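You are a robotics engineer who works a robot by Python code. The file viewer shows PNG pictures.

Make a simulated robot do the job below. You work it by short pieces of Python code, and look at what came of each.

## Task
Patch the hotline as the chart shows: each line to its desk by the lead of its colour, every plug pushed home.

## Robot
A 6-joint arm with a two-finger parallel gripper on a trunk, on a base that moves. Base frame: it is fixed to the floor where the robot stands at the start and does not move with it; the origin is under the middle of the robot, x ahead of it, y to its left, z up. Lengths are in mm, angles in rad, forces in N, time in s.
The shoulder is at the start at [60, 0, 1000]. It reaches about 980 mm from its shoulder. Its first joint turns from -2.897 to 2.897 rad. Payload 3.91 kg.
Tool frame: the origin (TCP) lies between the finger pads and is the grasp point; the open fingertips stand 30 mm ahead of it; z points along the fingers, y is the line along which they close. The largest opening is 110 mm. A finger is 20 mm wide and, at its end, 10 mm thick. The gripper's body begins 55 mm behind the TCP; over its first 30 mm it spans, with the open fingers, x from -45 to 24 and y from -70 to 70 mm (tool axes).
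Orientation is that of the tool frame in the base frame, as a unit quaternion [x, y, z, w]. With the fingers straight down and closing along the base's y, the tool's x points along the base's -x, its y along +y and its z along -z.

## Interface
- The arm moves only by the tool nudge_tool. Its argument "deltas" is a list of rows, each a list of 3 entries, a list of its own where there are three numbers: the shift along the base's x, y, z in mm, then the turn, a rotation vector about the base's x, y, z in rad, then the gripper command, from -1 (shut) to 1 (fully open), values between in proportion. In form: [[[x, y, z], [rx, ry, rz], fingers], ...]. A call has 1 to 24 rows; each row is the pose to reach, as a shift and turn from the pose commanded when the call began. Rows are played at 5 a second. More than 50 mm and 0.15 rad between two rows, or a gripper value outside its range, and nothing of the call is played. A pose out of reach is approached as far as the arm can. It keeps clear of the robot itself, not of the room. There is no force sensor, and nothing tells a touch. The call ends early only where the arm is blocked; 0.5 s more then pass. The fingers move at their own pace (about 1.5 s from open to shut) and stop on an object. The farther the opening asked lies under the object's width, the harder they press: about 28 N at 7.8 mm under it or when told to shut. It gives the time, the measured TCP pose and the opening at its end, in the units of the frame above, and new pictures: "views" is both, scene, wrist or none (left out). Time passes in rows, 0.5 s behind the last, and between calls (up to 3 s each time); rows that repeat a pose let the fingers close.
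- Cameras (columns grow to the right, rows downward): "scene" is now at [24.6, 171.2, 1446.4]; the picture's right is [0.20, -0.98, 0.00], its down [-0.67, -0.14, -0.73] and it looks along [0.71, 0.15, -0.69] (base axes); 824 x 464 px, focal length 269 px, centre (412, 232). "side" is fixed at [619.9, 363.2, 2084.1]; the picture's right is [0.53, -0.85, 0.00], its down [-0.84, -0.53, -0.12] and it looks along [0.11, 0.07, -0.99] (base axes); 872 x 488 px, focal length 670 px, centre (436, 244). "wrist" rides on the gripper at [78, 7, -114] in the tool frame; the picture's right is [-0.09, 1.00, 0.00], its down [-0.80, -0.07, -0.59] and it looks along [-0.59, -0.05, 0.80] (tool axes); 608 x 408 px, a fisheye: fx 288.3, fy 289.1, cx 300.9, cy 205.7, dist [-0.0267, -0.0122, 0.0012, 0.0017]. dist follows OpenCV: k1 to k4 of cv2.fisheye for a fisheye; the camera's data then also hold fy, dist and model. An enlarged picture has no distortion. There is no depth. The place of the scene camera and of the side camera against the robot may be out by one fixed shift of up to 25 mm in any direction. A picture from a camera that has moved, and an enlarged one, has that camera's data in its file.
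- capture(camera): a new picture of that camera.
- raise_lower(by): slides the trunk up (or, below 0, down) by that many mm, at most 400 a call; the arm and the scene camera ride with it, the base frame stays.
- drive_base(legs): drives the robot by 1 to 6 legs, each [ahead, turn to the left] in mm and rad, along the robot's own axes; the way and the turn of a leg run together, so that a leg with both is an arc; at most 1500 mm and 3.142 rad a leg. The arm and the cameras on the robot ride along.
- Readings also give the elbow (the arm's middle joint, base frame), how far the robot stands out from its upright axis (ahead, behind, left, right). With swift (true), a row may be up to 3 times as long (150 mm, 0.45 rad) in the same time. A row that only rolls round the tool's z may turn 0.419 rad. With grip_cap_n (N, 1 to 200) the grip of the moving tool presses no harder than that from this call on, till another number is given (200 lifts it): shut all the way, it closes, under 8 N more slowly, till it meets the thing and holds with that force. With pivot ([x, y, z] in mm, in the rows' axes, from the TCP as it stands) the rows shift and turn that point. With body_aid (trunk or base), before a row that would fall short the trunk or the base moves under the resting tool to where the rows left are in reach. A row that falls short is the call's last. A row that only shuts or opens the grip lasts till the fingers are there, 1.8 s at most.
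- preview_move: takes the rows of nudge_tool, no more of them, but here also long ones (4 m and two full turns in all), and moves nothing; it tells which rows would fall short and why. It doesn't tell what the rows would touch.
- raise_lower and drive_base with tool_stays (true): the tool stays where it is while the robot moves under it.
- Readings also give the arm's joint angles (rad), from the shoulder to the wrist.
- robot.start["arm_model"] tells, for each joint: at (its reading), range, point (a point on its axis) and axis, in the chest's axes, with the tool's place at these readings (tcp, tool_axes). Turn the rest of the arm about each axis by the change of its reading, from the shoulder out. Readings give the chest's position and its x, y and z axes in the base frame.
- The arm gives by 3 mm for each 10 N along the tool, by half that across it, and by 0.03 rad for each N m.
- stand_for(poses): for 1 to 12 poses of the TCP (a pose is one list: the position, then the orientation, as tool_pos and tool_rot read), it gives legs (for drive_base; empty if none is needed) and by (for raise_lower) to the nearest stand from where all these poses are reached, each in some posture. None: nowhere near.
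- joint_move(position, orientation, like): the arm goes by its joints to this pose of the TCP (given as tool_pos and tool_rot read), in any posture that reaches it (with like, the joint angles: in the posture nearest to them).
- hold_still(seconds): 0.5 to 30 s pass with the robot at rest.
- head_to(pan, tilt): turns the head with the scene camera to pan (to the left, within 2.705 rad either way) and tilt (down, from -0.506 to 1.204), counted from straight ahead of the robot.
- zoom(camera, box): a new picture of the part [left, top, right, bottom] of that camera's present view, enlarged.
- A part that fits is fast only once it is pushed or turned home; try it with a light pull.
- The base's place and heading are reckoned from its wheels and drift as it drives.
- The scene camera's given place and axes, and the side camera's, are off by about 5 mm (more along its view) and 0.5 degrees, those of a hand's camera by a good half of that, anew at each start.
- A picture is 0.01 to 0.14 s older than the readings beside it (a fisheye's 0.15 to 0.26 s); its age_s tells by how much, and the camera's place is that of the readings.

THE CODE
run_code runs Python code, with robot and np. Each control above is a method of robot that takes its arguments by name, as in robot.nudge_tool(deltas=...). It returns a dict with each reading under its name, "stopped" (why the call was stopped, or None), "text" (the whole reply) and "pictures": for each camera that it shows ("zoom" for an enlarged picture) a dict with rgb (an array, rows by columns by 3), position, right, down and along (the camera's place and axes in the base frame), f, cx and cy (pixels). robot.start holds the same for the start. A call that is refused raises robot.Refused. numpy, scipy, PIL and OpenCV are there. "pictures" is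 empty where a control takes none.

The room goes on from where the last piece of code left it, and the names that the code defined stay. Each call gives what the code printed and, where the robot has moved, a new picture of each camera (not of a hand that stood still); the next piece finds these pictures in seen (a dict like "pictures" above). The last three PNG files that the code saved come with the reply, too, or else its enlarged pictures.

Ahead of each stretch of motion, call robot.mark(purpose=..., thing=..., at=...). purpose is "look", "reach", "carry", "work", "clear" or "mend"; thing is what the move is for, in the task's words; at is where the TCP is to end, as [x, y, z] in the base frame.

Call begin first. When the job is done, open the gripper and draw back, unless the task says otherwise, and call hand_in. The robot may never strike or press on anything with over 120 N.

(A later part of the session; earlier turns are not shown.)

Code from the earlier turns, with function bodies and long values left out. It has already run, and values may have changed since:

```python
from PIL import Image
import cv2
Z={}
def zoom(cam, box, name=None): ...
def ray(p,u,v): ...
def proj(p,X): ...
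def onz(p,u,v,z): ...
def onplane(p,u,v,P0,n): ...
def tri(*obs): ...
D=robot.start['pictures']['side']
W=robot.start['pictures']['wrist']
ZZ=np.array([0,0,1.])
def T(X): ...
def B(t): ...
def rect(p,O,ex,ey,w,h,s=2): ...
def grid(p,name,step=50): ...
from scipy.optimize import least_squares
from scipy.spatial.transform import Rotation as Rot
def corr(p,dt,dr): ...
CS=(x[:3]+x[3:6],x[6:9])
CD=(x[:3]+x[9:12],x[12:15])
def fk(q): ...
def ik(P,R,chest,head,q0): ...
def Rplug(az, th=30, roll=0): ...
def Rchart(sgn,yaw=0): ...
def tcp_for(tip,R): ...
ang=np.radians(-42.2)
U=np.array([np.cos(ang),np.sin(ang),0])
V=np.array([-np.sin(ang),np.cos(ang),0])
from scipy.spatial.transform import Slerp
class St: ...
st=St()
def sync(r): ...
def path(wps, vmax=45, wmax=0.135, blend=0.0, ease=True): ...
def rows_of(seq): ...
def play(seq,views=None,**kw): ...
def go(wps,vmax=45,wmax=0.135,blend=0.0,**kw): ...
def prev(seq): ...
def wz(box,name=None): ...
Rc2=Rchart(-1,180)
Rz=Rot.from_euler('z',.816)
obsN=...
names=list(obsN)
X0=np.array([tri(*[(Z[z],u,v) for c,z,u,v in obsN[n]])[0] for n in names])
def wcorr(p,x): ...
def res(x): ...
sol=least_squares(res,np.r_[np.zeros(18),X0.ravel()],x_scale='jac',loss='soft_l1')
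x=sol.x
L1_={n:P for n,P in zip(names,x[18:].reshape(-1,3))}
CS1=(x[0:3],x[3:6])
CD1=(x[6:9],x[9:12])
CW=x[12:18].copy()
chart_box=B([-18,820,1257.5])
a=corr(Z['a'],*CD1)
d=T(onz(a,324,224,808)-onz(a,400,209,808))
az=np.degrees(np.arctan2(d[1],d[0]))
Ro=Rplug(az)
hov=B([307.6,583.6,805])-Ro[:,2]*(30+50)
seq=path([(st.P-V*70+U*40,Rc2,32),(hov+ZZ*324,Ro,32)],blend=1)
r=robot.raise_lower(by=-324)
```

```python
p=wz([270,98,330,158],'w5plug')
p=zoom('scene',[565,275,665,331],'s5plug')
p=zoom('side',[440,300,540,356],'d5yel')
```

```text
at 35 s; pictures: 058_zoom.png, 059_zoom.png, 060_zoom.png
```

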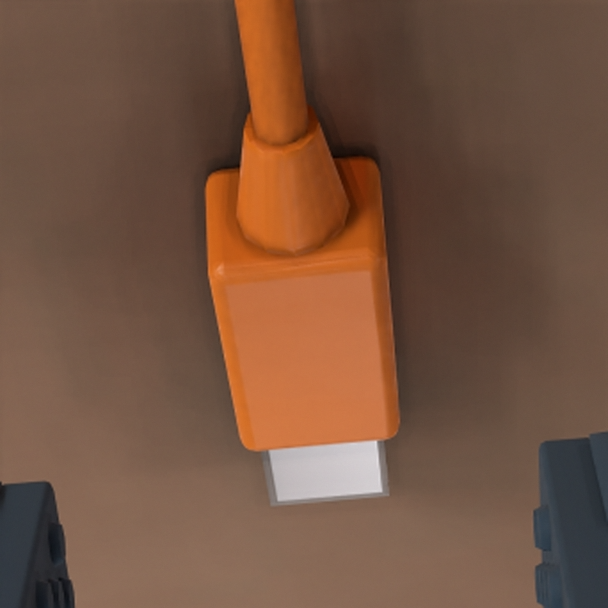

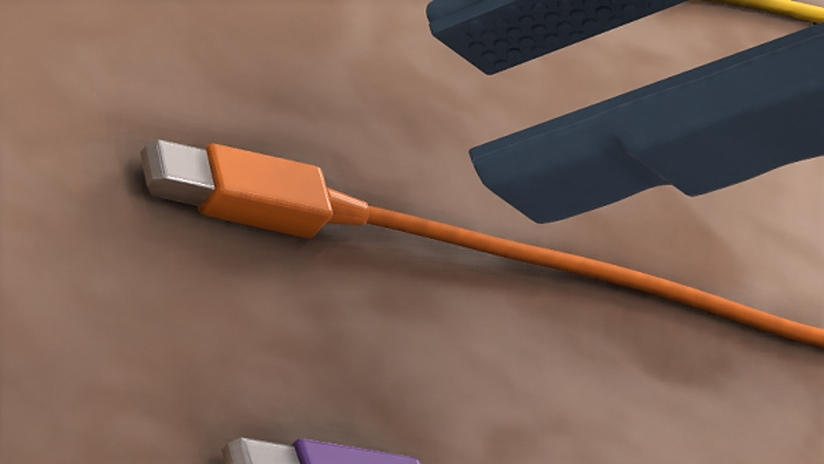

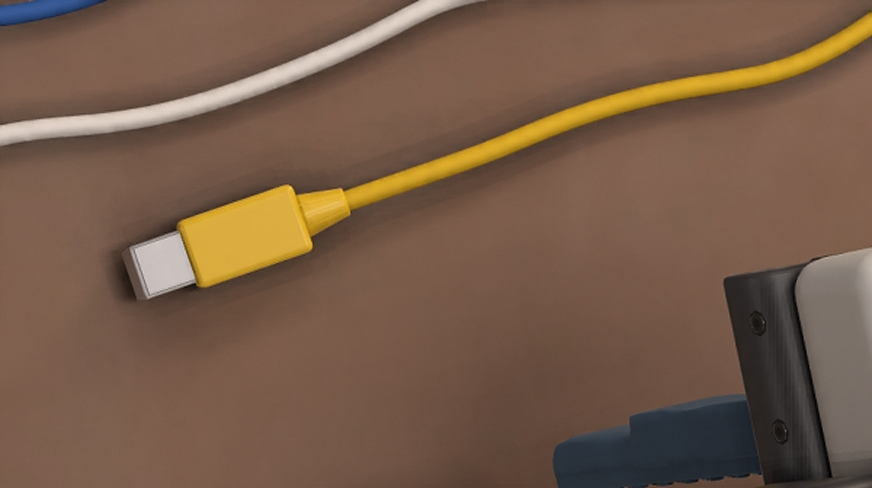

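```python
for use in (np.zeros(6),CW):
    w4=wcorr(Z['w4'],use);w5p=wcorr(Z['w5plug'],use);w5n=wcorr(Z['w5panel'],use)
    for k,a,b,pp in [('oM1',(575,59),(271,506),w5p),('oM2',(598,57),(389,496),w5p),('oB1',(570,30),(243,450),w5p),('oB2',(601,28),(399,435),w5p),('yM1',(445,152),(492,380),w5n),('yM2',(465,146),(514,376),w5n),('tM1',(244,164),(271,392),w5n),('tM2',(264,159),(297,390),w5n),('boxbot',(332,257),(383,419),w5n),('bolt',(183,269),(232,433),w5n)]:
        X,e=tri((w4,*a),(pp,*b));print(k,T(X),e)
    print()
for n in ('w4','w5plug','w2edge','w3'):
    p=Z[n];A=np.array([p['right'],p['down'],p['along']]).T
    print(n,p['tR'].T@(p['position']-p['tp']));print((p['tR'].T@A*100).T.ravel())
```

```text
oM1 [289.92 590.67 810.78] [0.78 0.78]
oM2 [288.21 579.41 810.35] [0.77 0.77]
oB1 [301.55 590.77 812.43] [1.05 1.05]
oB2 [298.86 576.42 811.3 ] [1.31 1.31]
yM1 [265.93 667.9  810.63] [0.47 0.47]
yM2 [266.13 656.46 810.17] [0.44 0.44]
tM1 [282.46 775.76 810.64] [0.3 0.3]
tM2 [281.71 763.26 810.64] [0.64 0.64]
boxbot [222.8  759.54 800.66] [0.13 0.13]
bolt [236.15 850.36 804.  ] [1. 1.]

oM1 [287.09 591.89 811.23] [0.51 0.51]
oM2 [285.39 580.57 810.81] [0.47 0.47]
oB1 [298.72 592.01 812.8 ] [0.79 0.79]
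oB2 [296.05 577.58 811.68] [1.01 1.01]
yM1 [263.11 669.45 811.44] [0.37 0.37]
yM2 [263.3  657.97 810.93] [0.32 0.32]
tM1 [279.9 777.6 811.8] [0.41 0.41]
tM2 [279.11 765.08 811.75] [0.55 0.55]
boxbot [220.04 761.32 801.95] [0.12 0.12]
bolt [233.6  852.26 805.57] [0.87 0.87]

w4 [  76.47    6.72 -112.1 ]
[ -8.72  99.62   0.14 -80.17  -6.93 -59.37 -59.14  -5.29  80.47]
w5plug [  77.71    6.98 -114.4 ]
[ -8.86  99.61   0.09 -80.24  -7.09 -59.26 -59.01  -5.31  80.54]
w2edge [  79.15    6.53 -114.94]
[ -8.54  99.63   0.3  -80.22  -6.7  -59.33 -59.08  -5.31  80.5 ]
w3 [  75.86    7.29 -113.9 ]
[ -8.87  99.61  -0.09 -80.08  -7.19 -59.47 -59.24  -5.19  80.39]
at 35 s; pictures: none, as the robot has not moved
```

```python
# nominal wrist mount = mean over pictures
ps=[Z[n] for n in ('w4','w5plug','w2edge','w3')]
MNT_t=np.array([77.8,6.9,-114.1])
MNT_R=Rot.from_matrix([p['tR'].T@np.array([p['right'],p['down'],p['along']]).T for p in ps]).mean().as_matrix()
def camR(p): 
    A=np.array([p['right'],p['down'],p['along']],float).T;u_,_,vt=np.linalg.svd(A);return u_@vt
def setcam(p,t,A):
    q=dict(p);q['position']=np.array(t,float);q['right'],q['down'],q['along']=np.array(A).T;return q
def fused(p=None):
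    # tool pose: mean of command, tool reading and (if given) the camera reading
    Ps=[st.P,np.array(st.r['tool_pos'])];Rs=[st.R,Rot.from_quat(st.r['tool_rot']).as_matrix()]
    if p is not None:
        R=camR(p)@MNT_R.T;Rs.append(R);Ps.append(p['position']-R@MNT_t)
    return np.mean(Ps,0),Rot.from_matrix(Rs).mean().as_matrix(),np.array(Ps)
Pf,Rf,Ps=fused(Z['w5plug']);print(T(Ps))
wp=setcam(Z['w5plug'],Pf+Rf@MNT_t,Rf@MNT_R)
sp=corr(Z['s5plug'],*CS1);dp=corr(Z['d5yel'],*CD1)
def plugpts(dm):
    Lb,Wb,Hb,Lm,Wm,Hm=dm
    d={}
    for a,x_ in(('f',0),('r',-Lb)):
        for b,y in(('l',1),('r',-1)):
            for c,z in(('t',1),('b',-1)): d['B'+a+b+c]=np.array([x_,y*Wb/2,z*Hb/2])
    for a,x_ in(('f',Lm),('r',0)):
        for b,y in(('l',1),('r',-1)):
            for c,z in(('t',1),('b',-1)): d['M'+a+b+c]=np.array([x_,y*Wm/2,z*Hm/2])
    return d
ow={'Bfrt':(242,452),'Bflt':(402,438),'Brrt':(207,270),'Brlt':(388,256),'Brrb':(204,171),'Brlb':(380,154),'Mfrt':(276,502),'Mflt':(384,493)}
os_={'Mfrt':(158,140),'Mflt':(161,176),'Mrlt':(213,187),'Bfrt':(210,142),'Bflt':(217,191),'Brrt':(322,165),'Brlt':(334,214),'Bflb':(197,211),'Brlb':(314,240),'Mrlb':(200,207)}
od={'Bfrt':(175,220),'Bflt':(201,290),'Brrt':(291,182),'Brlt':(315,251),'Mfrt':(132,248),'Mflt':(149,296)}
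def Ryaw(a): return Rot.from_euler('z',ang+a).as_matrix()
def f(x):
    d=plugpts(x[:6]);r=[]
    R=Ryaw(x[9]);O=B(x[6:9])
    for k,uv in ow.items(): r+=list(proj(wp,O+R@d[k])-uv)
    for k,uv in os_.items(): r+=list(proj(sp,O+Ryaw(x[9]+x[17])@d[k])+x[10:12]-uv)
    for k,uv in od.items(): r+=list(proj(dp,B([x[12],x[13],806.5])+Ryaw(x[14])@d[k])-uv)
    return np.r_[r,x[15],x[16],x[17]*50]
s=least_squares(f,[26,16,13,12,12,9,298,585,806,3.05,0,0,270,660,3.2,0,0,0]);print(s.x,s.cost,np.degrees(s.x[9]))
```

```text
[[347.41 579.66 874.78]
 [347.31 580.31 876.6 ]
 [347.46 580.28 876.75]]
[ 26.02  15.32  10.9   11.21  10.94   7.4  293.16 585.59 800.84   3.05  16.82  -6.16 270.17 664.82   3.18   0.     0.    -0.01] 42.43297782541811 174.6639812731595
at 35 s; pictures: none, as the robot has not moved
```

```python
print(wp['f'],wp['cx'],wp['cy'],T(wp['position']),dp['f'],sp['f'],T(sp['position']))
def edges(dm):
    d=plugpts(dm);E=[]
    for k in d:
        for j in d:
            if k<j and k[0]==j[0] and sum(a!=b for a,b in zip(k,j))==1: E.append((d[k],d[j]))
    return E
def overlay(p,segs,scale=1,col=(0,255,0),im=None):
    if im is None: im=cv2.resize(p['rgb'],None,fx=scale,fy=scale,interpolation=cv2.INTER_CUBIC).copy()
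    for a,b in segs:
        A=proj(p,a)*scale-.5;Bq=proj(p,b)*scale-.5
        cv2.line(im,tuple((A*16).round().astype(int).tolist()),tuple((Bq*16).round().astype(int).tolist()),col,1,cv2.LINE_AA,4)
    return im
x=s.x
im=overlay(wp,[(B(x[6:9])+Ryaw(x[9])@a,B(x[6:9])+Ryaw(x[9])@b) for a,b in edges(x[:6])],1.5)
Image.fromarray(im).save('o1.png')
for k,uv in ow.items(): print(k,T(onz(wp,*uv,812.5 if k[0]=='B' and k[3]=='t' else 810.5 if k[0]=='M' else 800)))
```

```text
2268.1 311.3 939.6 [470.57 560.9  935.86] 5841.9 2214.8 [ -10.13  212.37 1285.83]
Bfrt [302.4  591.63 812.5 ]
Bflt [301.03 577.13 812.5 ]
Brrt [327.13 589.39 812.5 ]
Brlt [325.43 574.83 812.5 ]
Brrb [324.72 589.83 800.  ]
Brlb [323.37 575.06 800.  ]
Mfrt [291.09 590.59 810.5 ]
Mflt [290.06 580.29 810.5 ]
at 35 s; pictures: o1.png
```

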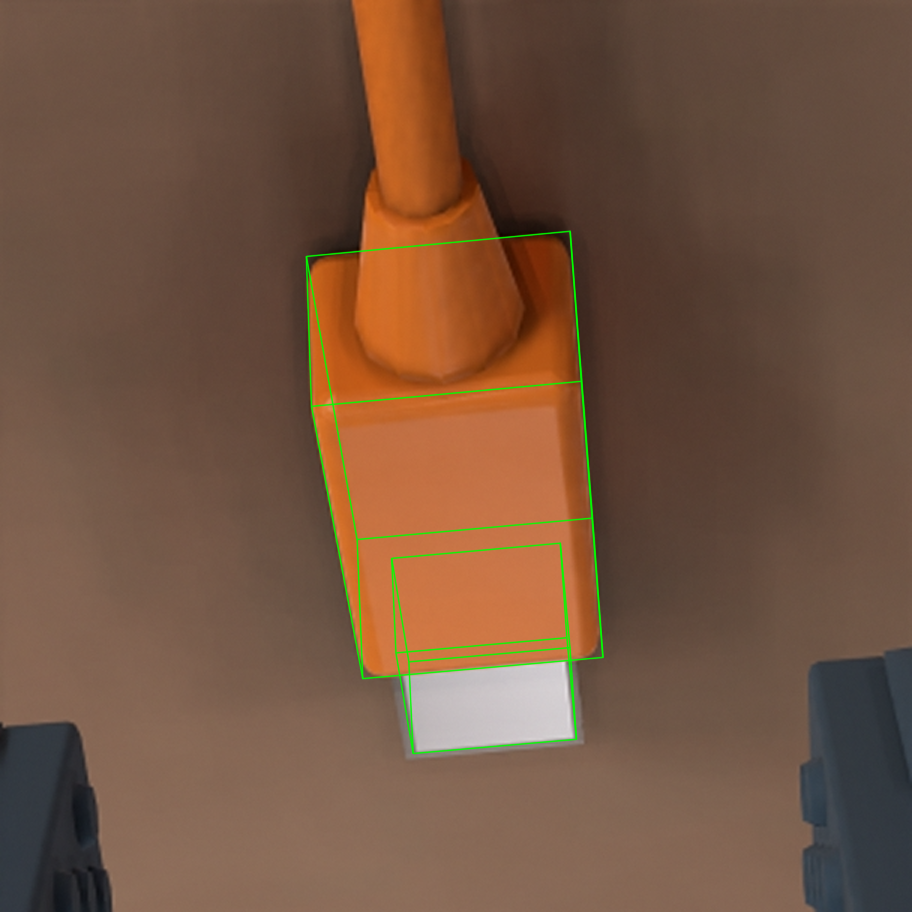

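```python
from scipy import ndimage as ndi
def sample(img,pts):
    pts=np.asarray(pts,float)
    return np.stack([ndi.map_coordinates(img[...,c].astype(float),[pts[...,1]-.5,pts[...,0]-.5],order=1,mode='nearest') for c in range(3)],-1)
im=rect(dp,B([250,685,811]),U,-V,70,40,14);Image.fromarray(im).save('o1.png')
im2=rect(wp,B([280,605,811]),U,-V,70,40,14)
Image.fromarray(np.vstack([im,im2])).save('o1.png')
# width of the yellow body: across profile at the middle
Ry=Ryaw(s.x[14]);Oy=B([s.x[12],s.x[13],811])
for xx in(-6,-13,-20):
    ys=np.linspace(-12,12,241);pr=sample(dp['rgb'],proj(dp,Oy+np.outer(ys,Ry[:,1])+xx*Ry[:,0]))
    g=pr[:,0]-pr[:,2];th=(g[110:130].mean()+g[:10].mean())/2;i=np.where(g>th)[0];print('yellow w',ys[i[0]],ys[i[-1]],ys[i[-1]]-ys[i[0]])
xs=np.linspace(-40,20,601);pr=sample(dp['rgb'],proj(dp,Oy+np.outer(xs,Ry[:,0])+6.6*Ry[:,1]));g=pr[:,0]-pr[:,2];i=np.where(g>(g.max()+np.median(g[:30]))/2)[0];print('len',xs[i[0]],xs[i[-1]])
Ro_=Ryaw(s.x[9]);Oo=onz(wp,322,445,811)
for xx in(-4,-13,-20):
    ys=np.linspace(-12,12,241);pr=sample(wp['rgb'],proj(wp,Oo+np.outer(ys,Ro_[:,1])+xx*Ro_[:,0]))
    g=pr[:,0]-pr[:,2];th=(g[55:65].mean()+g[:10].mean())/2;i=np.where(g>th)[0];print('orange w',ys[i[0]],ys[i[-1]],ys[i[-1]]-ys[i[0]])
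```

```text
yellow w -7.3999999999999995 7.5 14.899999999999999
yellow w -7.3999999999999995 7.5 14.899999999999999
yellow w -7.3999999999999995 7.5 14.899999999999999
len -25.7 -0.19999999999999574
orange w -7.3 7.100000000000001 14.400000000000002
orange w -7.3 7.100000000000001 14.400000000000002
orange w -7.3999999999999995 7.0 14.399999999999999
at 35 s; pictures: o1.png
```

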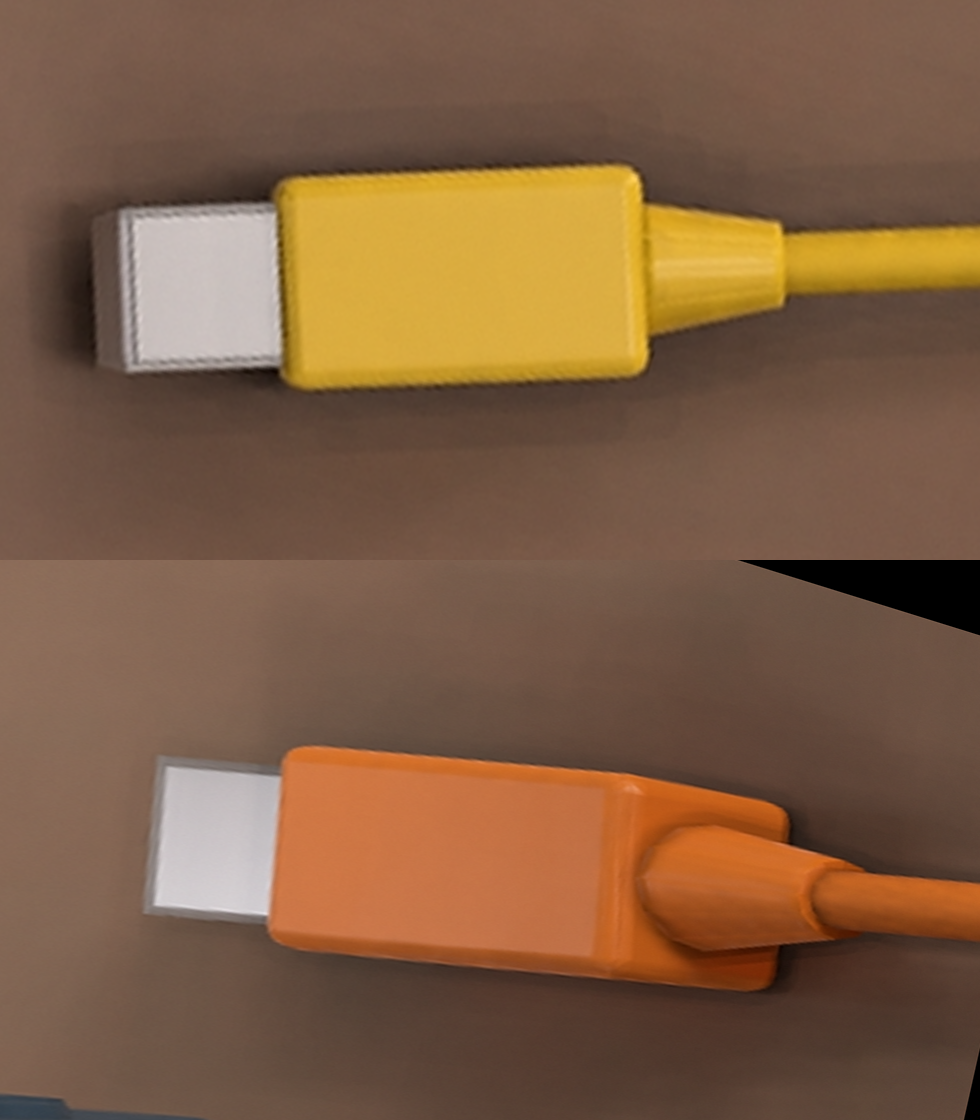

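```python
def toolcam(p,cw=None):
    return setcam(p,MNT_t,MNT_R)
ob=[('wb',110.2,-1,(218,509)),('wb',110.2,1,(504,486)),('w2edge',44.9,-1,(124,335)),('w2edge',44.9,1,(407,310)),('w5',31.7,-1,(183,537)),('w5',31.7,1,(378,521)),('w5plug',31.7,-1,(52,481)),('w5plug',31.7,1,(539,442)),('w3tips',2.7,1,(319,153))]
ob2=[('wb',110.2,-1,(231,548)),('wb',110.2,1,(499,527)),('w2edge',44.9,-1,(143,425)),('w2edge',44.9,1,(403,402))]
for o in (ob,ob2):
    def f(x):
        r=[]
        for n,w,sg,uv in o:
            p=toolcam(Z[n]);r+=list((proj(p,np.array([x[0],x[1],x[2]])+Rot.from_rotvec([x[4],0,x[5]]).apply([0,sg*(w/2+x[3]),0]))-uv)/p['f']*160)
        return np.r_[r,x[4]*20,x[5]*20]
    s_=least_squares(f,[10,0,30,1,0,0]);print(s_.x,s_.fun)
p=wz([250,130,350,230],'w5tips')
```

```text
[12.21 -0.28 30.34  1.57 -0.01 -0.  ] [-0.56  0.16  0.41 -0.07  2.09 -0.58 -2.33  0.13 -0.81  0.12  0.7   0.01 -0.74  0.19  0.61  0.02  0.62  0.03 -0.16 -0.09]
[-12.15  -0.77  39.76   5.02  -0.01  -0.01] [-0.13  0.8  -0.13  0.61  0.12 -0.91  0.14 -0.5  -0.18 -0.21]
at 35 s; pictures: 061_zoom.png
```

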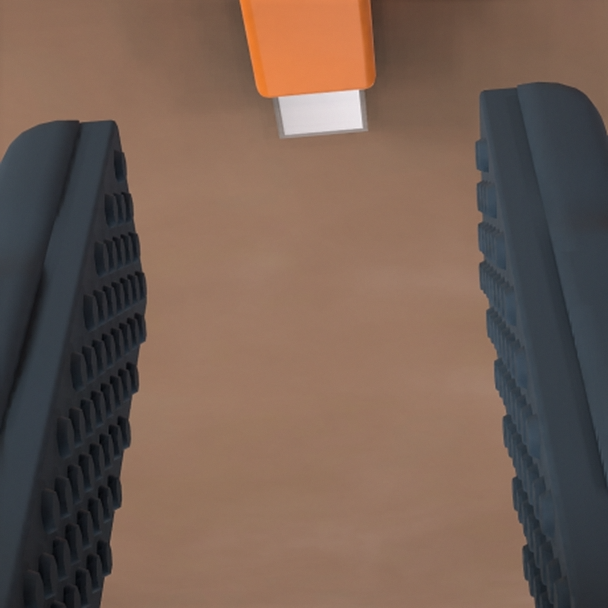

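```python
ob=[('wb',110.2,-1,(218,509)),('wb',110.2,1,(504,486)),('w5tips',31.7,-1,(115,120)),('w5tips',31.7,1,(481,90)),('w5plug',31.7,-1,(52,481)),('w5plug',31.7,1,(539,442)),('w3tips',2.7,1,(319,153))]
def f(x):
    r=[]
    for n,w,sg,uv in ob:
        p=toolcam(Z[n]);r+=list((proj(p,np.array([x[0],x[1],x[2]])+Rot.from_rotvec([x[4],0,x[5]]).apply([0,sg*(w/2+x[3]),0]))-uv)/p['f']*160)
    return np.r_[r,x[4]*20,x[5]*20]
s_=least_squares(f,[10,0,30,1,0,0]);print(s_.x,s_.x[4:]*1000,s_.fun)
p1=wz([170,135,230,195],'w5x')
# the open fingertips, from the start picture
W0=toolcam(W)
for uv in [(202,155),(399,139),(209,184),(396,171)]: print(uv,onplane(W0,*uv,[0,np.sign(uv[0]-300)*56.6,0],np.array([0,1,0])))
p=toolcam(Z['w5tips'])
for uv in [(115,120),(481,90),(146,300),(480,270)]: print(uv,onplane(p,*uv,[0,0,30],np.array([0,0,1])))
```

```text
[12.5  -0.16 29.91  0.91 -0.01 -0.  ] [-5.68 -1.9 ] [-0.08 -0.03 -0.06 -0.06  0.11  0.01 -0.07  0.07 -0.04  0.02  0.08 -0.01  0.05 -0.01 -0.11 -0.04]
(202, 155) [ 12.79 -56.6   30.62]
(399, 139) [12.87 56.6  30.99]
(209, 184) [ -6.17 -56.6   28.9 ]
(396, 171) [-8.42 56.6  31.6 ]
(115, 120) [ 12.49 -17.02  30.  ]
(481, 90) [12.52 16.68 30.  ]
(146, 300) [ -6.85 -16.96  30.  ]
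(480, 270) [-6.32 16.06 30.  ]
at 35 s; pictures: 062_zoom.png
```

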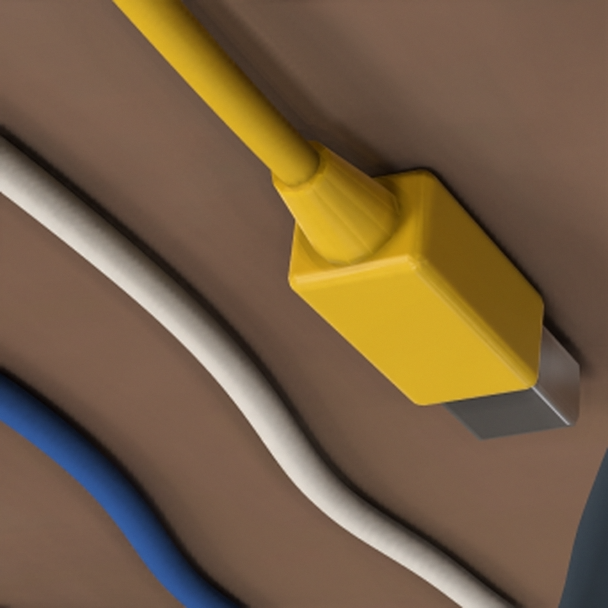

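```python
from scipy.spatial import ConvexHull
from matplotlib.path import Path as MPath
```

```text
Traceback (most recent call last):
  File "code32", line 3, in <module>
    from matplotlib.path import Path as MPath
ModuleNotFoundError: No module named 'matplotlib'
at 35 s; pictures: none, as the robot has not moved
```

```python
from scipy.spatial import ConvexHull
MNT_t=np.array([74.9,7.1,-114.1])
DM=dict(Lb=26.,Wb=15.,Hb=11.,rb=1.2,Lm=11.5,Wm=11.8,Hm=8.,Ln=2.,tn=1.)
_sph=np.array([[np.cos(a)*np.cos(b),np.sin(a)*np.cos(b),np.sin(b)] for a in np.radians([0,30,60,90]) for b in np.radians([0,30,60,90])])
_sg=np.array([[a,b,c] for a in(1,-1) for b in(1,-1) for c in(1,-1)])
def model(dm):
    h=np.array([dm['Lb'],dm['Wb'],dm['Hb']])/2-dm['rb']
    body=np.vstack([(h+_sph*dm['rb'])*s for s in _sg])-[dm['Lb']/2,0,0]
    met=np.array([[x,sy*(dm['Wm']/2-t),sz*(dm['Hm']/2-t)] for x,t in((0,0),(dm['Lm'],0),(dm['Lm']+dm['Ln'],dm['tn'])) for sy in(1,-1) for sz in(1,-1)])
    boot=np.array([[-dm['Lb']-x,r*np.cos(a),r*np.sin(a)] for x,r in((0,5.0),(10,3.6),(22,4.5)) for a in np.linspace(0,6.28,12,endpoint=False)])
    return body,met,boot
def inpoly(poly,pts,margin=0):
    c=poly.astype(np.float32).reshape(-1,1,2)
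    return np.array([cv2.pointPolygonTest(c,(float(a),float(b)),True)>-margin for a,b in pts])
def hullpts(p,P): 
    uv=proj(p,P);h=ConvexHull(uv).vertices;return uv,h
def outline(p,O,R,dm,occl=(),step=5):
    parts=model(dm);H=[hullpts(p,O+m@R.T) for m in parts];polys=[uv[h] for uv,h in H]
    out=[]
    for k in(0,1):
        uv,h=H[k]
        for i,j in zip(h,np.roll(h,-1)):
            L=np.linalg.norm(uv[j]-uv[i])
            if L<12: continue
            n=int(L/step);t=(np.arange(n)+.5)/n;t=t[(t*L>4)&((1-t)*L>4)]
            if not len(t): continue
            q=uv[i]+np.outer(t,uv[j]-uv[i]);d=(uv[j]-uv[i])/L;nn=np.array([d[1],-d[0]])
            ok=~inpoly(polys[2],q,2)
            if k==1: ok&=~inpoly(polys[0],q,5)
            for oc in occl: ok&=~inpoly(oc,q,3)
            ok&=(q[:,0]>5)&(q[:,1]>5)&(q[:,0]<p['rgb'].shape[1]-5)&(q[:,1]<p['rgb'].shape[0]-5)
            for tt,qq in zip(t[ok],q[ok]): out.append((k,i,j,tt,qq,nn))
    return out,polys
def labim(p):
    if 'lab' not in p:
        l=cv2.cvtColor(cv2.GaussianBlur(p['rgb'].astype(np.float32)/255,(0,0),1.0),cv2.COLOR_RGB2Lab);p['lab']=l
    return p['lab']
def search(p,q,n,rng,wl=0.5):
    s=np.arange(-rng-1.5,rng+1.51,.5)
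    pr=sample(labim(p),q[:,None,:]+s[None,:,None]*n[:,None,:])*[wl,1,1]
    g=np.linalg.norm(pr[:,6:]-pr[:,:-6],axis=2);s=s[3:-3]
    gw=g*(1-.35*(s/rng)**2)
    i=gw.argmax(1);ii=np.clip(i,1,len(s)-2);ar=np.arange(len(q))
    a,b,c=g[ar,ii-1],g[ar,ii],g[ar,ii+1];den=a-2*b+c
    off=np.where(den<-1e-6,.5*(a-c)/np.minimum(den,-1e-6),0).clip(-1,1)*.5
    return s[ii]+off,g[ar,i]
def fitplug(views,x0,posef,sig,rngs=(30,16,8,4,3),dmf=None,occl=None):
    # views: list of pictures; posef(x,i)->(O,R)
    x=np.array(x0,float);x0=x.copy();sig=np.array(sig,float)
    for rng in rngs:
        data=[]
        for vi,p in enumerate(views):
            dm=dmf(x) if dmf else DM
            o,_=outline(p,*posef(x,vi),dm,occl[vi] if occl else ())
            q=np.array([a[4] for a in o]);n=np.array([a[5] for a in o]);d,g=search(p,q,n,rng)
            data.append((np.array([a[0] for a in o]),np.array([a[1] for a in o]),np.array([a[2] for a in o]),np.array([a[3] for a in o]),q+n*d[:,None],n,np.clip(g/6,0,1)))
        def f(x,raw=False):
            r=[];m=model(dmf(x) if dmf else DM);M=np.vstack(m[:2]);nb=len(m[0])
            for vi,(k,i,j,t,tg,n,w) in enumerate(data):
                O,R=posef(x,vi);uv=proj(views[vi],O+M@R.T);i=i+k*nb;j=j+k*nb
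                e=((uv[i]*(1-t[:,None])+uv[j]*t[:,None]-tg)*n).sum(1)
                if raw: r.append(e);continue
                c=max(rng/4,.8);r.append(np.sign(e)*c*np.sqrt(np.log1p((e/c)**2))*w*.5)
            return np.concatenate(r) if raw else np.r_[np.concatenate(r),(x-x0)/sig]
        x=least_squares(f,x,x_scale=sig).x
    e=f(x,True)
    return x,(len(e),float(np.mean(abs(e)<1.5)))
def drawplug(p,O,R,dm=None,im=None,col=(0,255,0)):
    im=p['rgb'].copy() if im is None else im
    o,polys=outline(p,O,R,dm or DM)
    for a in o: cv2.circle(im,tuple(((a[4]-.5)*16).round().astype(int).tolist()),14,col,-1,cv2.LINE_AA,4)
    return im
Pf,Rf,Ps=fused(Z['w5plug'])
wp=setcam(Z['w5plug'],Pf+Rf@MNT_t,Rf@MNT_R);wy=setcam(Z['w5x'],Pf+Rf@MNT_t,Rf@MNT_R)
o0=T(onz(wp,322,445,809.5));y0=T(onz(wy,478,398,809.5));print(o0,y0)
keys=['Hb','rb','Lm','Wm','Hm','Lb']
dmf=lambda x:{**DM,**dict(zip(keys,x[10:]))}
def posef(x,i):
    if i==0: return B([x[0],x[1],x[2]]),Ryaw(x[3])
    if i==1: return B([x[4],x[5],x[2]+x[7]*0]),Ryaw(x[6])
    return B([x[7],x[8],x[2]]),Ryaw(x[9])
x0=[o0[0],o0[1],804,3.05,y0[0],y0[1],3.18,270.2,664.8,3.18]+[DM[k] for k in keys]
x,q=fitplug([wp,wy,dp],x0,posef,[3,3,3,.1,3,3,.1,3,3,.1,1,.3,1,1,1,.3],dmf=dmf,rngs=(16,10,6,4,3))
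print(x,q,dmf(x))
Image.fromarray(np.hstack([drawplug(wp,*posef(x,0),dmf(x)),drawplug(wy,*posef(x,1),dmf(x))])).save('o1.png')
```

```text
[294.61 585.16 809.5 ] [270.11 665.79 809.5 ]
[294.23 585.27 803.98   3.05 269.95 665.82   3.18 270.47 664.67   3.18  11.83   1.37   9.58  10.37   9.2   25.89] (351, 0.905982905982906) {'Lb': np.float64(25.893547254962513), 'Wb': 15.0, 'Hb': np.float64(11.83051601218495), 'rb': np.float64(1.3723483031329171), 'Lm': np.float64(9.578287937687195), 'Wm': np.float64(10.366475390860744), 'Hm': np.float64(9.199494406628533), 'Ln': 2.0, 'tn': 1.0}
at 35 s; pictures: o1.png
```

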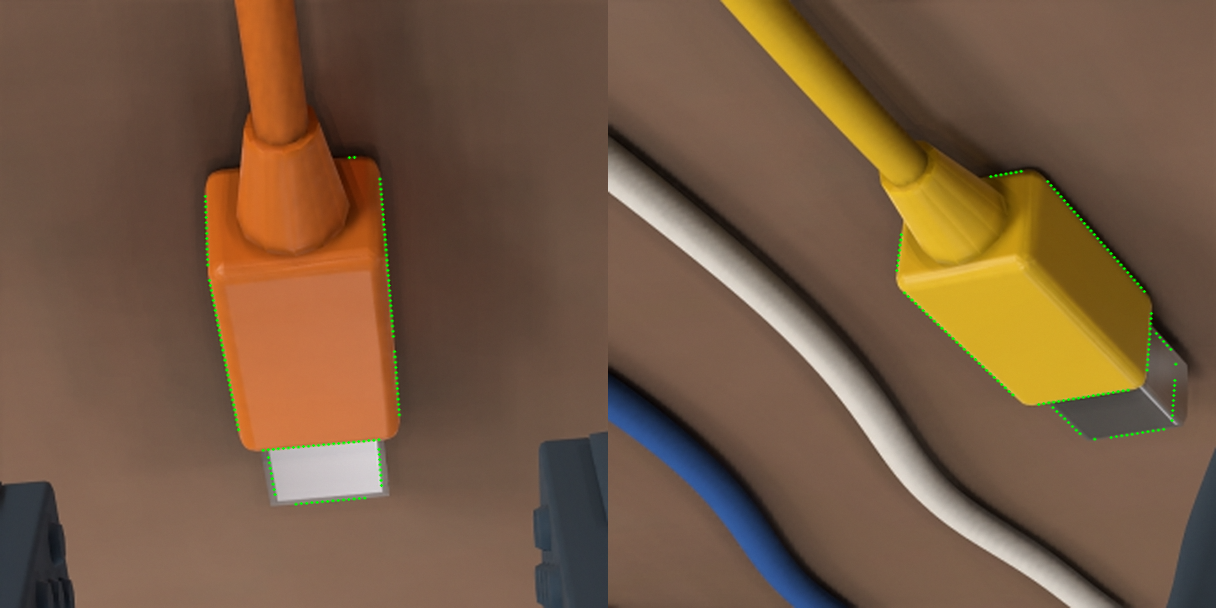

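```python
DM.update(Hb=12.,rb=1.4,Wm=11.7,Hm=8.,Lm=11.5,Ln=2.,tn=1.)
def path(wps,vmax=45,wmax=0.135,blend=0.0,settle=True):
    Ps=[st.P]+[np.array(w[0],float) for w in wps];Rs=[st.R]+[w[1] for w in wps];Ws=[st.w]+[w[2] for w in wps]
    c=[max(np.linalg.norm(Ps[i+1]-Ps[i])/(wps[i][3] if len(wps[i])>3 else vmax),Rot.from_matrix(Rs[i+1]@Rs[i].T).magnitude()/wmax,1e-3) for i in range(len(wps))]
    s=np.r_[0,np.cumsum(c)];sl=Slerp(s,Rot.from_matrix(np.array(Rs)));Ps=np.array(Ps)
    pos=lambda t:np.array([np.interp(t,s,Ps[:,k]) for k in range(3)])
    L=s[-1]
    tail=[.55,.16,.015] if settle else [.45]
    if L<1.3: wts=np.array([1,.25,.02] if settle else [1,.6] if L>1 else [1])
    else: wts=np.array([.6]+[1]*int(max(0,np.ceil(L-.6-sum(tail))))+tail)
    ts=np.cumsum(wts)/wts.sum()*L
    out=[]
    for t in ts:
        t=min(t,L);b=min(blend,t,L-t)
        P=np.mean([pos(t+b*k) for k in np.linspace(-1,1,9)],0) if b>0 else pos(t)
        out.append((P,sl(t).as_matrix(),np.interp(t,s,Ws)))
    return out
def go(wps,vmax=45,wmax=0.135,blend=0.0,settle=True,**kw): return play(path(wps,vmax,wmax,blend,settle),**kw)
ZT=798.;BACK=14.
def grasp_pose(O,yaw,roll=0,up=0.8):
    R=Rplug(np.degrees(yaw),30,roll);d=Ryaw(yaw)[:,0]
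    return O-d*BACK+ZZ*up-R[:,2]*30,R
O,Rp=posef(x,0);yaw=x[3]
Pg,Rg=grasp_pose(O,yaw);print(T(Pg))
robot.mark(purpose='reach',thing='orange lead, first plug',at=Pg.round().tolist())
go([(Pg-Rg[:,2]*14,Rg,28),(Pg,Rg,26,10)],vmax=25,settle=False)
r=play([(Pg,Rg,0)])
p=wz([262,122,342,202],'g1')
p=zoom('scene',[565,275,665,331],'sg1')
```

```text
[323.12 582.68 830.76]
t 35.7 tcp [322.33 583.3  832.3 ] err [-0.79  0.62  1.54] mrad [-4.  1.  2.] w 26.3 q [0.665, 0.204, 0.0, 2.121, 0.464, 1.175, -2.423] trunk 850.8  
t 37.0 tcp [322.4  583.23 832.4 ] err [-0.72  0.55  1.64] mrad [-3.  3. -0.] w 13.8 q [0.665, 0.204, 0.0, 2.119, 0.464, 1.175, -2.424] trunk 850.9
at 37 s; pictures: scene, wrist, side, 065_zoom.png, 066_zoom.png
```

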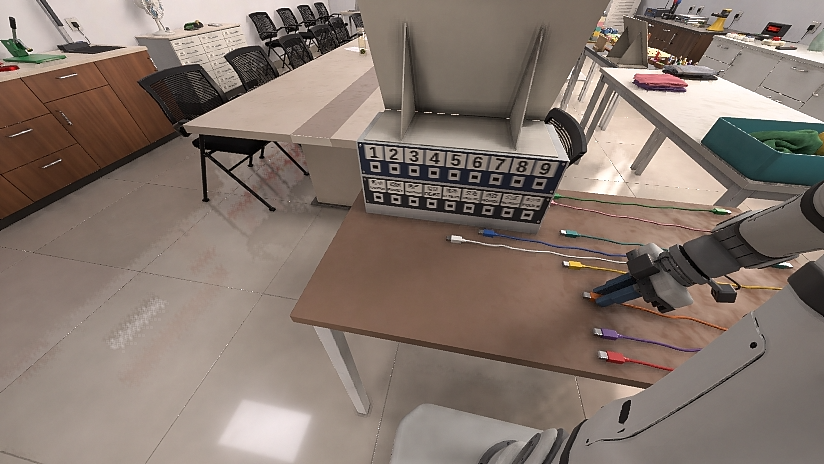

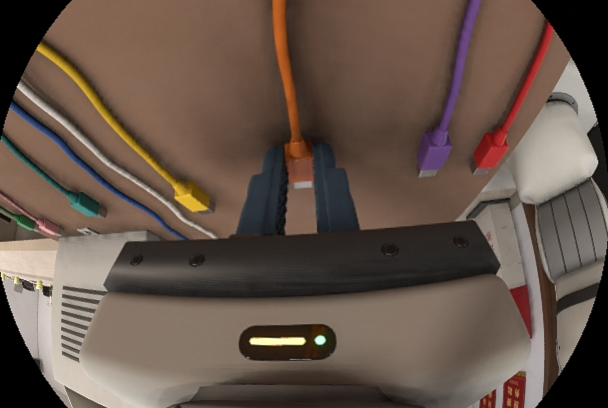

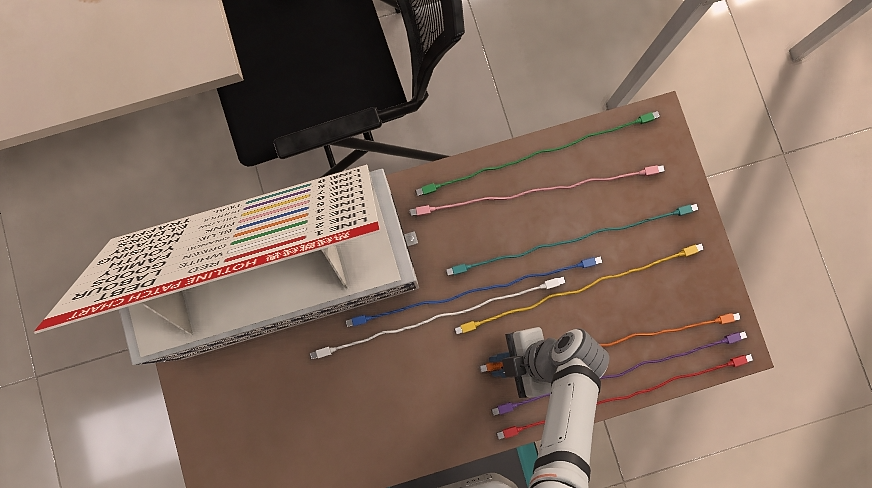

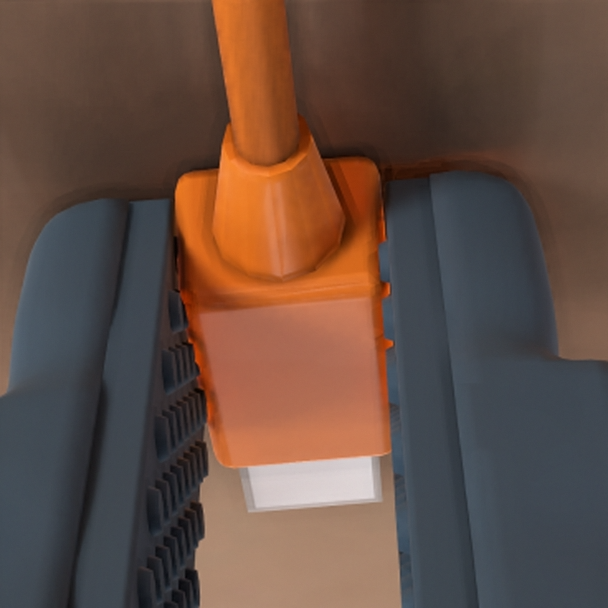

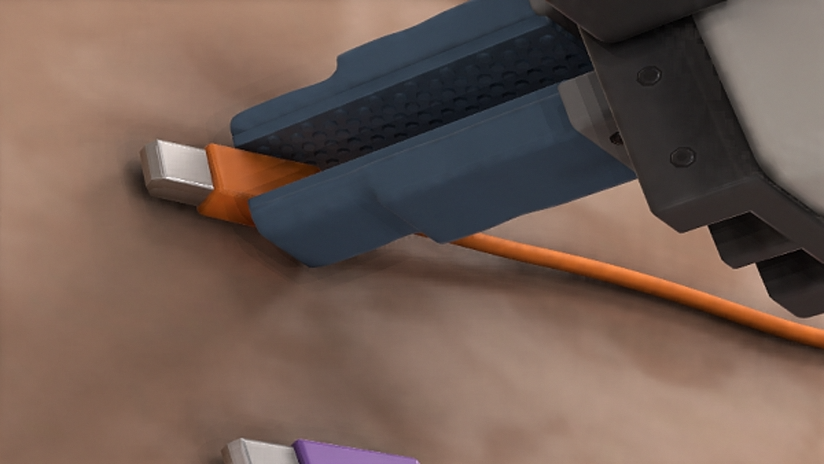

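```python
c30,s30=np.cos(np.radians(30)),np.sin(np.radians(30))
RPT=np.array([[-c30,0,s30],[0,1,0],[-s30,0,-c30]]).T   # plug axes in the tool frame (columns)
RPT=np.c_[[-c30,0,s30],[0,1,0],[-s30,0,-c30]]
print(np.linalg.det(RPT))
def hand_pose(x): return np.array(x[:3]),RPT@Rot.from_rotvec(x[3:6]).as_matrix()
def finger_occl(p,w=13.8):
    out=[]
    for sg in(1,-1):
        P=np.array([[a,sg*y,z] for a in(-10,10) for y in(w/2+.6,w/2+14) for z in(-30,30)]);uv=proj(p,P);out.append(uv[ConvexHull(uv).vertices])
    return out
def inhand(p,x0=None,sig=(1.5,.5,1.5,.01,.015,.01),rngs=(24,12,6,4,3)):
    q=toolcam(p)
    if x0 is None: x0=np.r_[np.array([0,0,30.])+RPT@[BACK,0,-1.5],0,0,0]
    x,qq=fitplug([q],x0,lambda x,i:hand_pose(x),sig,rngs=rngs)
    return x,qq,drawplug(q,*hand_pose(x))
xh,qq,im=inhand(Z['g1']);print(xh,xh[3:]*1000,qq, RPT.T@(xh[:3]-[0,0,30]))
Image.fromarray(im).save('o1.png')
Pf,Rf,Ps=fused(Z['g1']);print('world',T(Pf+Rf@xh[:3]),T(Ps))
st.h=xh
def tool_for(Ot,az=90,h=None,pitch=0):
    Oh,Rh=hand_pose(st.h if h is None else h)
    R=Ryaw(np.radians(az))@Rot.from_euler('y',-pitch).as_matrix()@Rh.T
    return B(Ot)-R@Oh,R
def W_(Ot,az,v=None,w=0): 
    t=(*tool_for(Ot,az),w);return t+(v,) if v else t
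seq=path([W_([280,586,835],175,25),W_([0,595,880],150),W_([-140,655,870],105),W_([-158,722,857],90,25)],vmax=40,blend=1.2)
prev(seq);print(len(seq))
```

```text
1.0
[-13.48  -0.14  38.57  -0.01   0.01  -0.  ] [-6.37 11.47 -0.58] (156, 0.6666666666666666) [15.96 -0.14 -0.68]
world [292.37 585.74 804.43] [[323.12 582.68 830.76]
 [322.4  583.23 832.4 ]
 [324.2  582.85 829.98]]
every row is in reach
20
at 37 s; pictures: scene, wrist, side, o1.png
```

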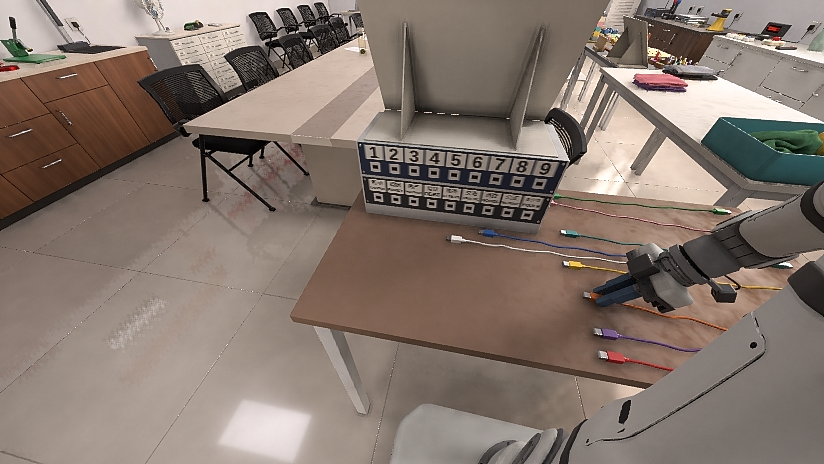

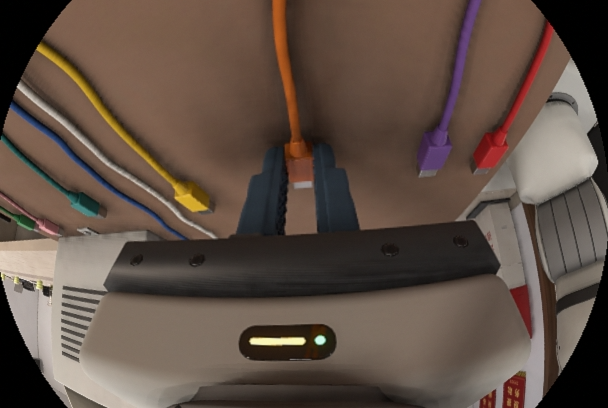

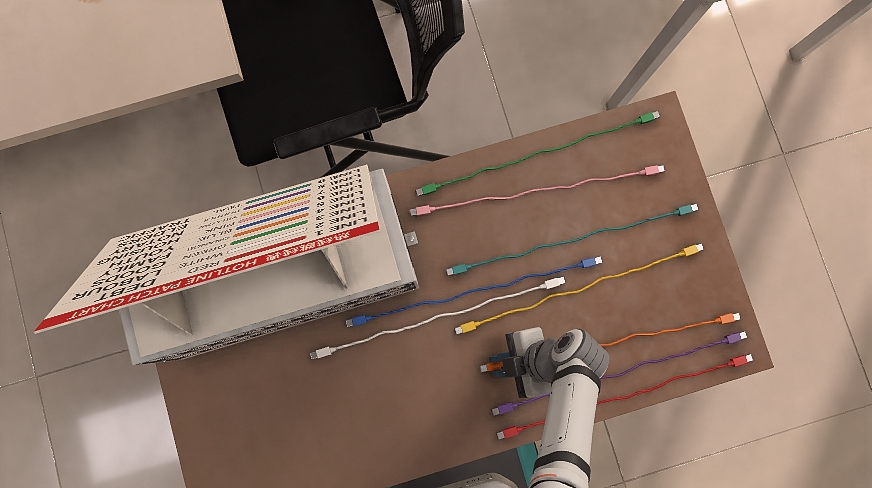

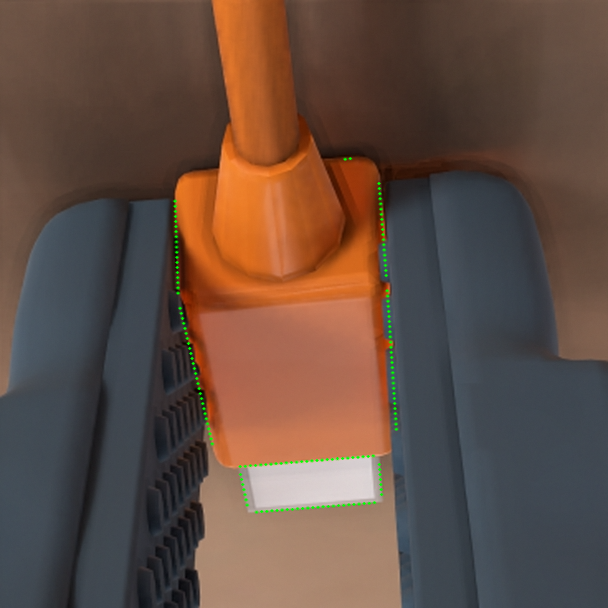

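```python
robot.mark(purpose='carry',thing='orange lead to the FAMILY desk socket',at=tool_for([-158,761,857])[0].round().tolist())
r=play(seq)
p=wz([262,135,342,235],'i1')
p=wz([130,120,470,260],'i1wide')
p=zoom('scene',[350,165,450,221],'si1')
```

```text
t 41.2 tcp [-158.64  690.65  885.4 ] err [-0.69 -0.09  2.1 ] mrad [ 1.  0. -2.] w 13.8 q [-0.785, 0.241, 0.0, 1.906, -0.59, 0.679, 1.176] trunk 850.8
at 41 s; pictures: scene, wrist, side, 071_zoom.png, 072_zoom.png, 073_zoom.png
```

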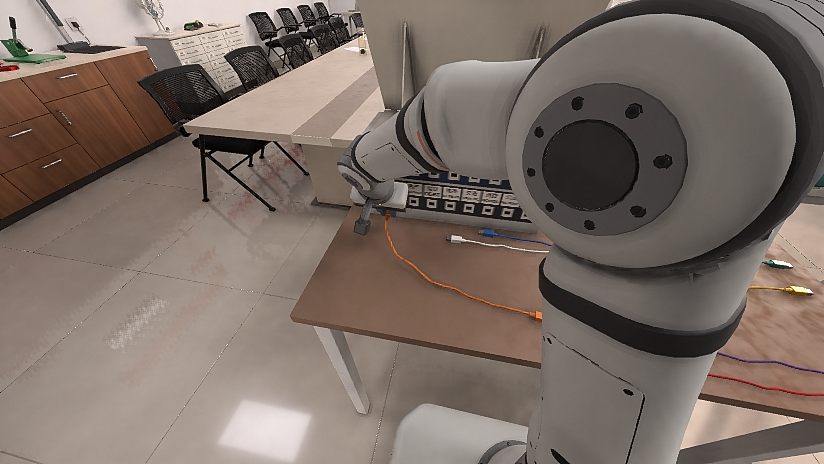

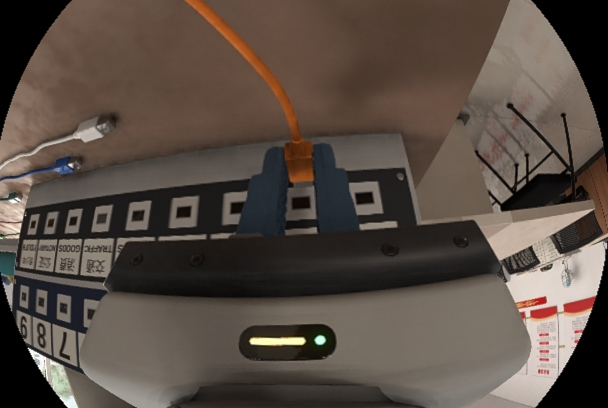

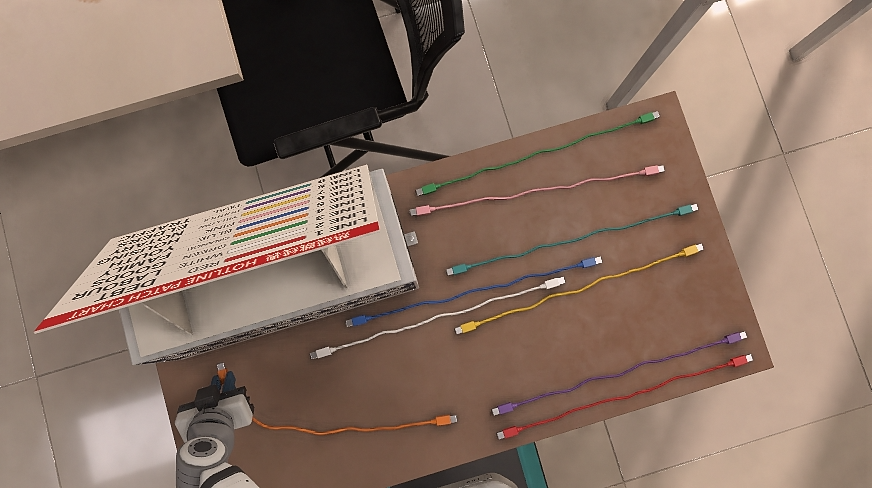

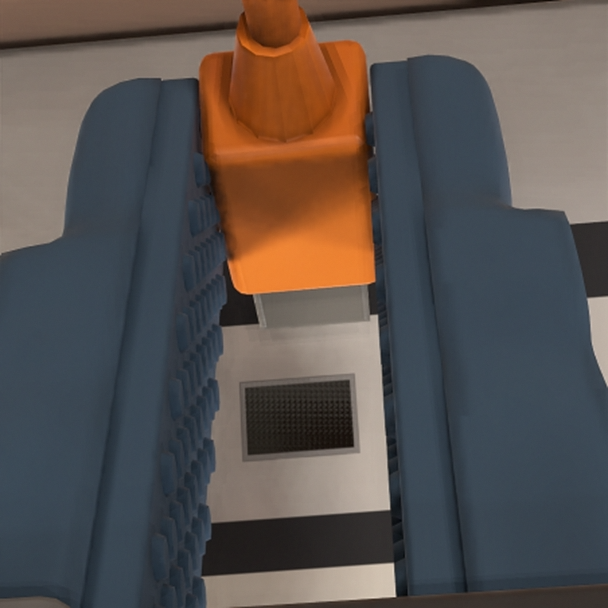

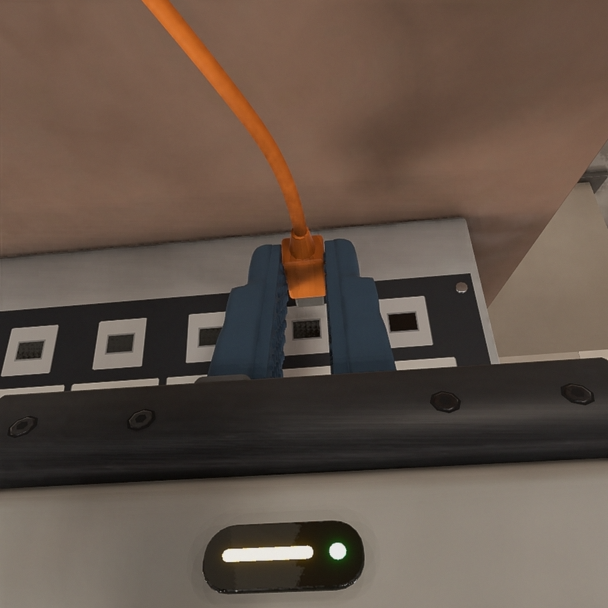

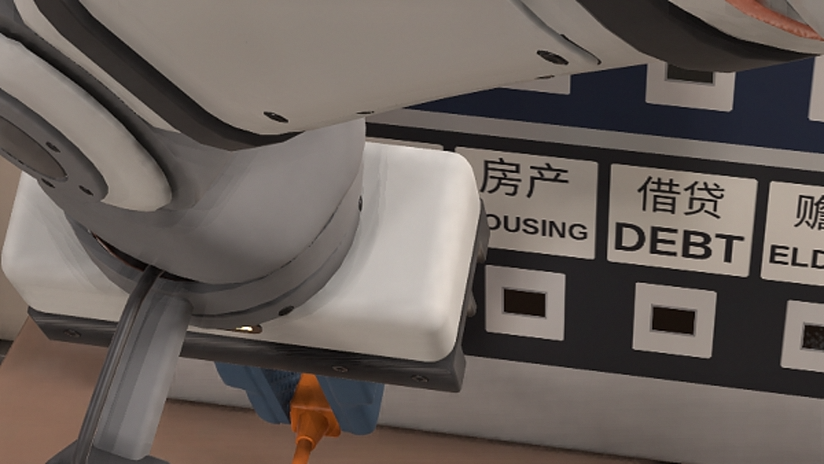

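```python
Pf,Rf,Ps=fused(Z['i1']);print(T(Ps))
def wcam(p,P=None,R=None):
    if P is None: P,R,_=fused(p)
    return setcam(p,P+R@MNT_t,R@MNT_R)
pa=wz([150,175,260,245],'i1a');pb=wz([320,160,420,235],'i1b')
ims=[rect(wcam(q),B([-240,761,890]),U,-ZZ,240,70,5) for q in (pa,Z['i1'],pb)]
Image.fromarray(np.vstack(ims)).save('o1.png')
for uv in [(239,381),(355,373),(243,462),(360,453),(245,386),(350,379),(248,455),(354,447)]: print(T(onplane(wcam(Z['i1']),*uv,B([0,761,0]),V)))
```

```text
[[-157.95  690.74  883.3 ]
 [-158.64  690.65  885.4 ]
 [-159.63  688.06  883.27]]
[-147.95  761.    854.  ]
[-162.46  761.    854.16]
[-148.02  761.    864.94]
[-162.38  761.    864.93]
[-148.67  761.    854.75]
[-161.79  761.    854.92]
[-148.67  761.    864.06]
[-161.7   761.    864.08]
at 41 s; pictures: o1.png
```

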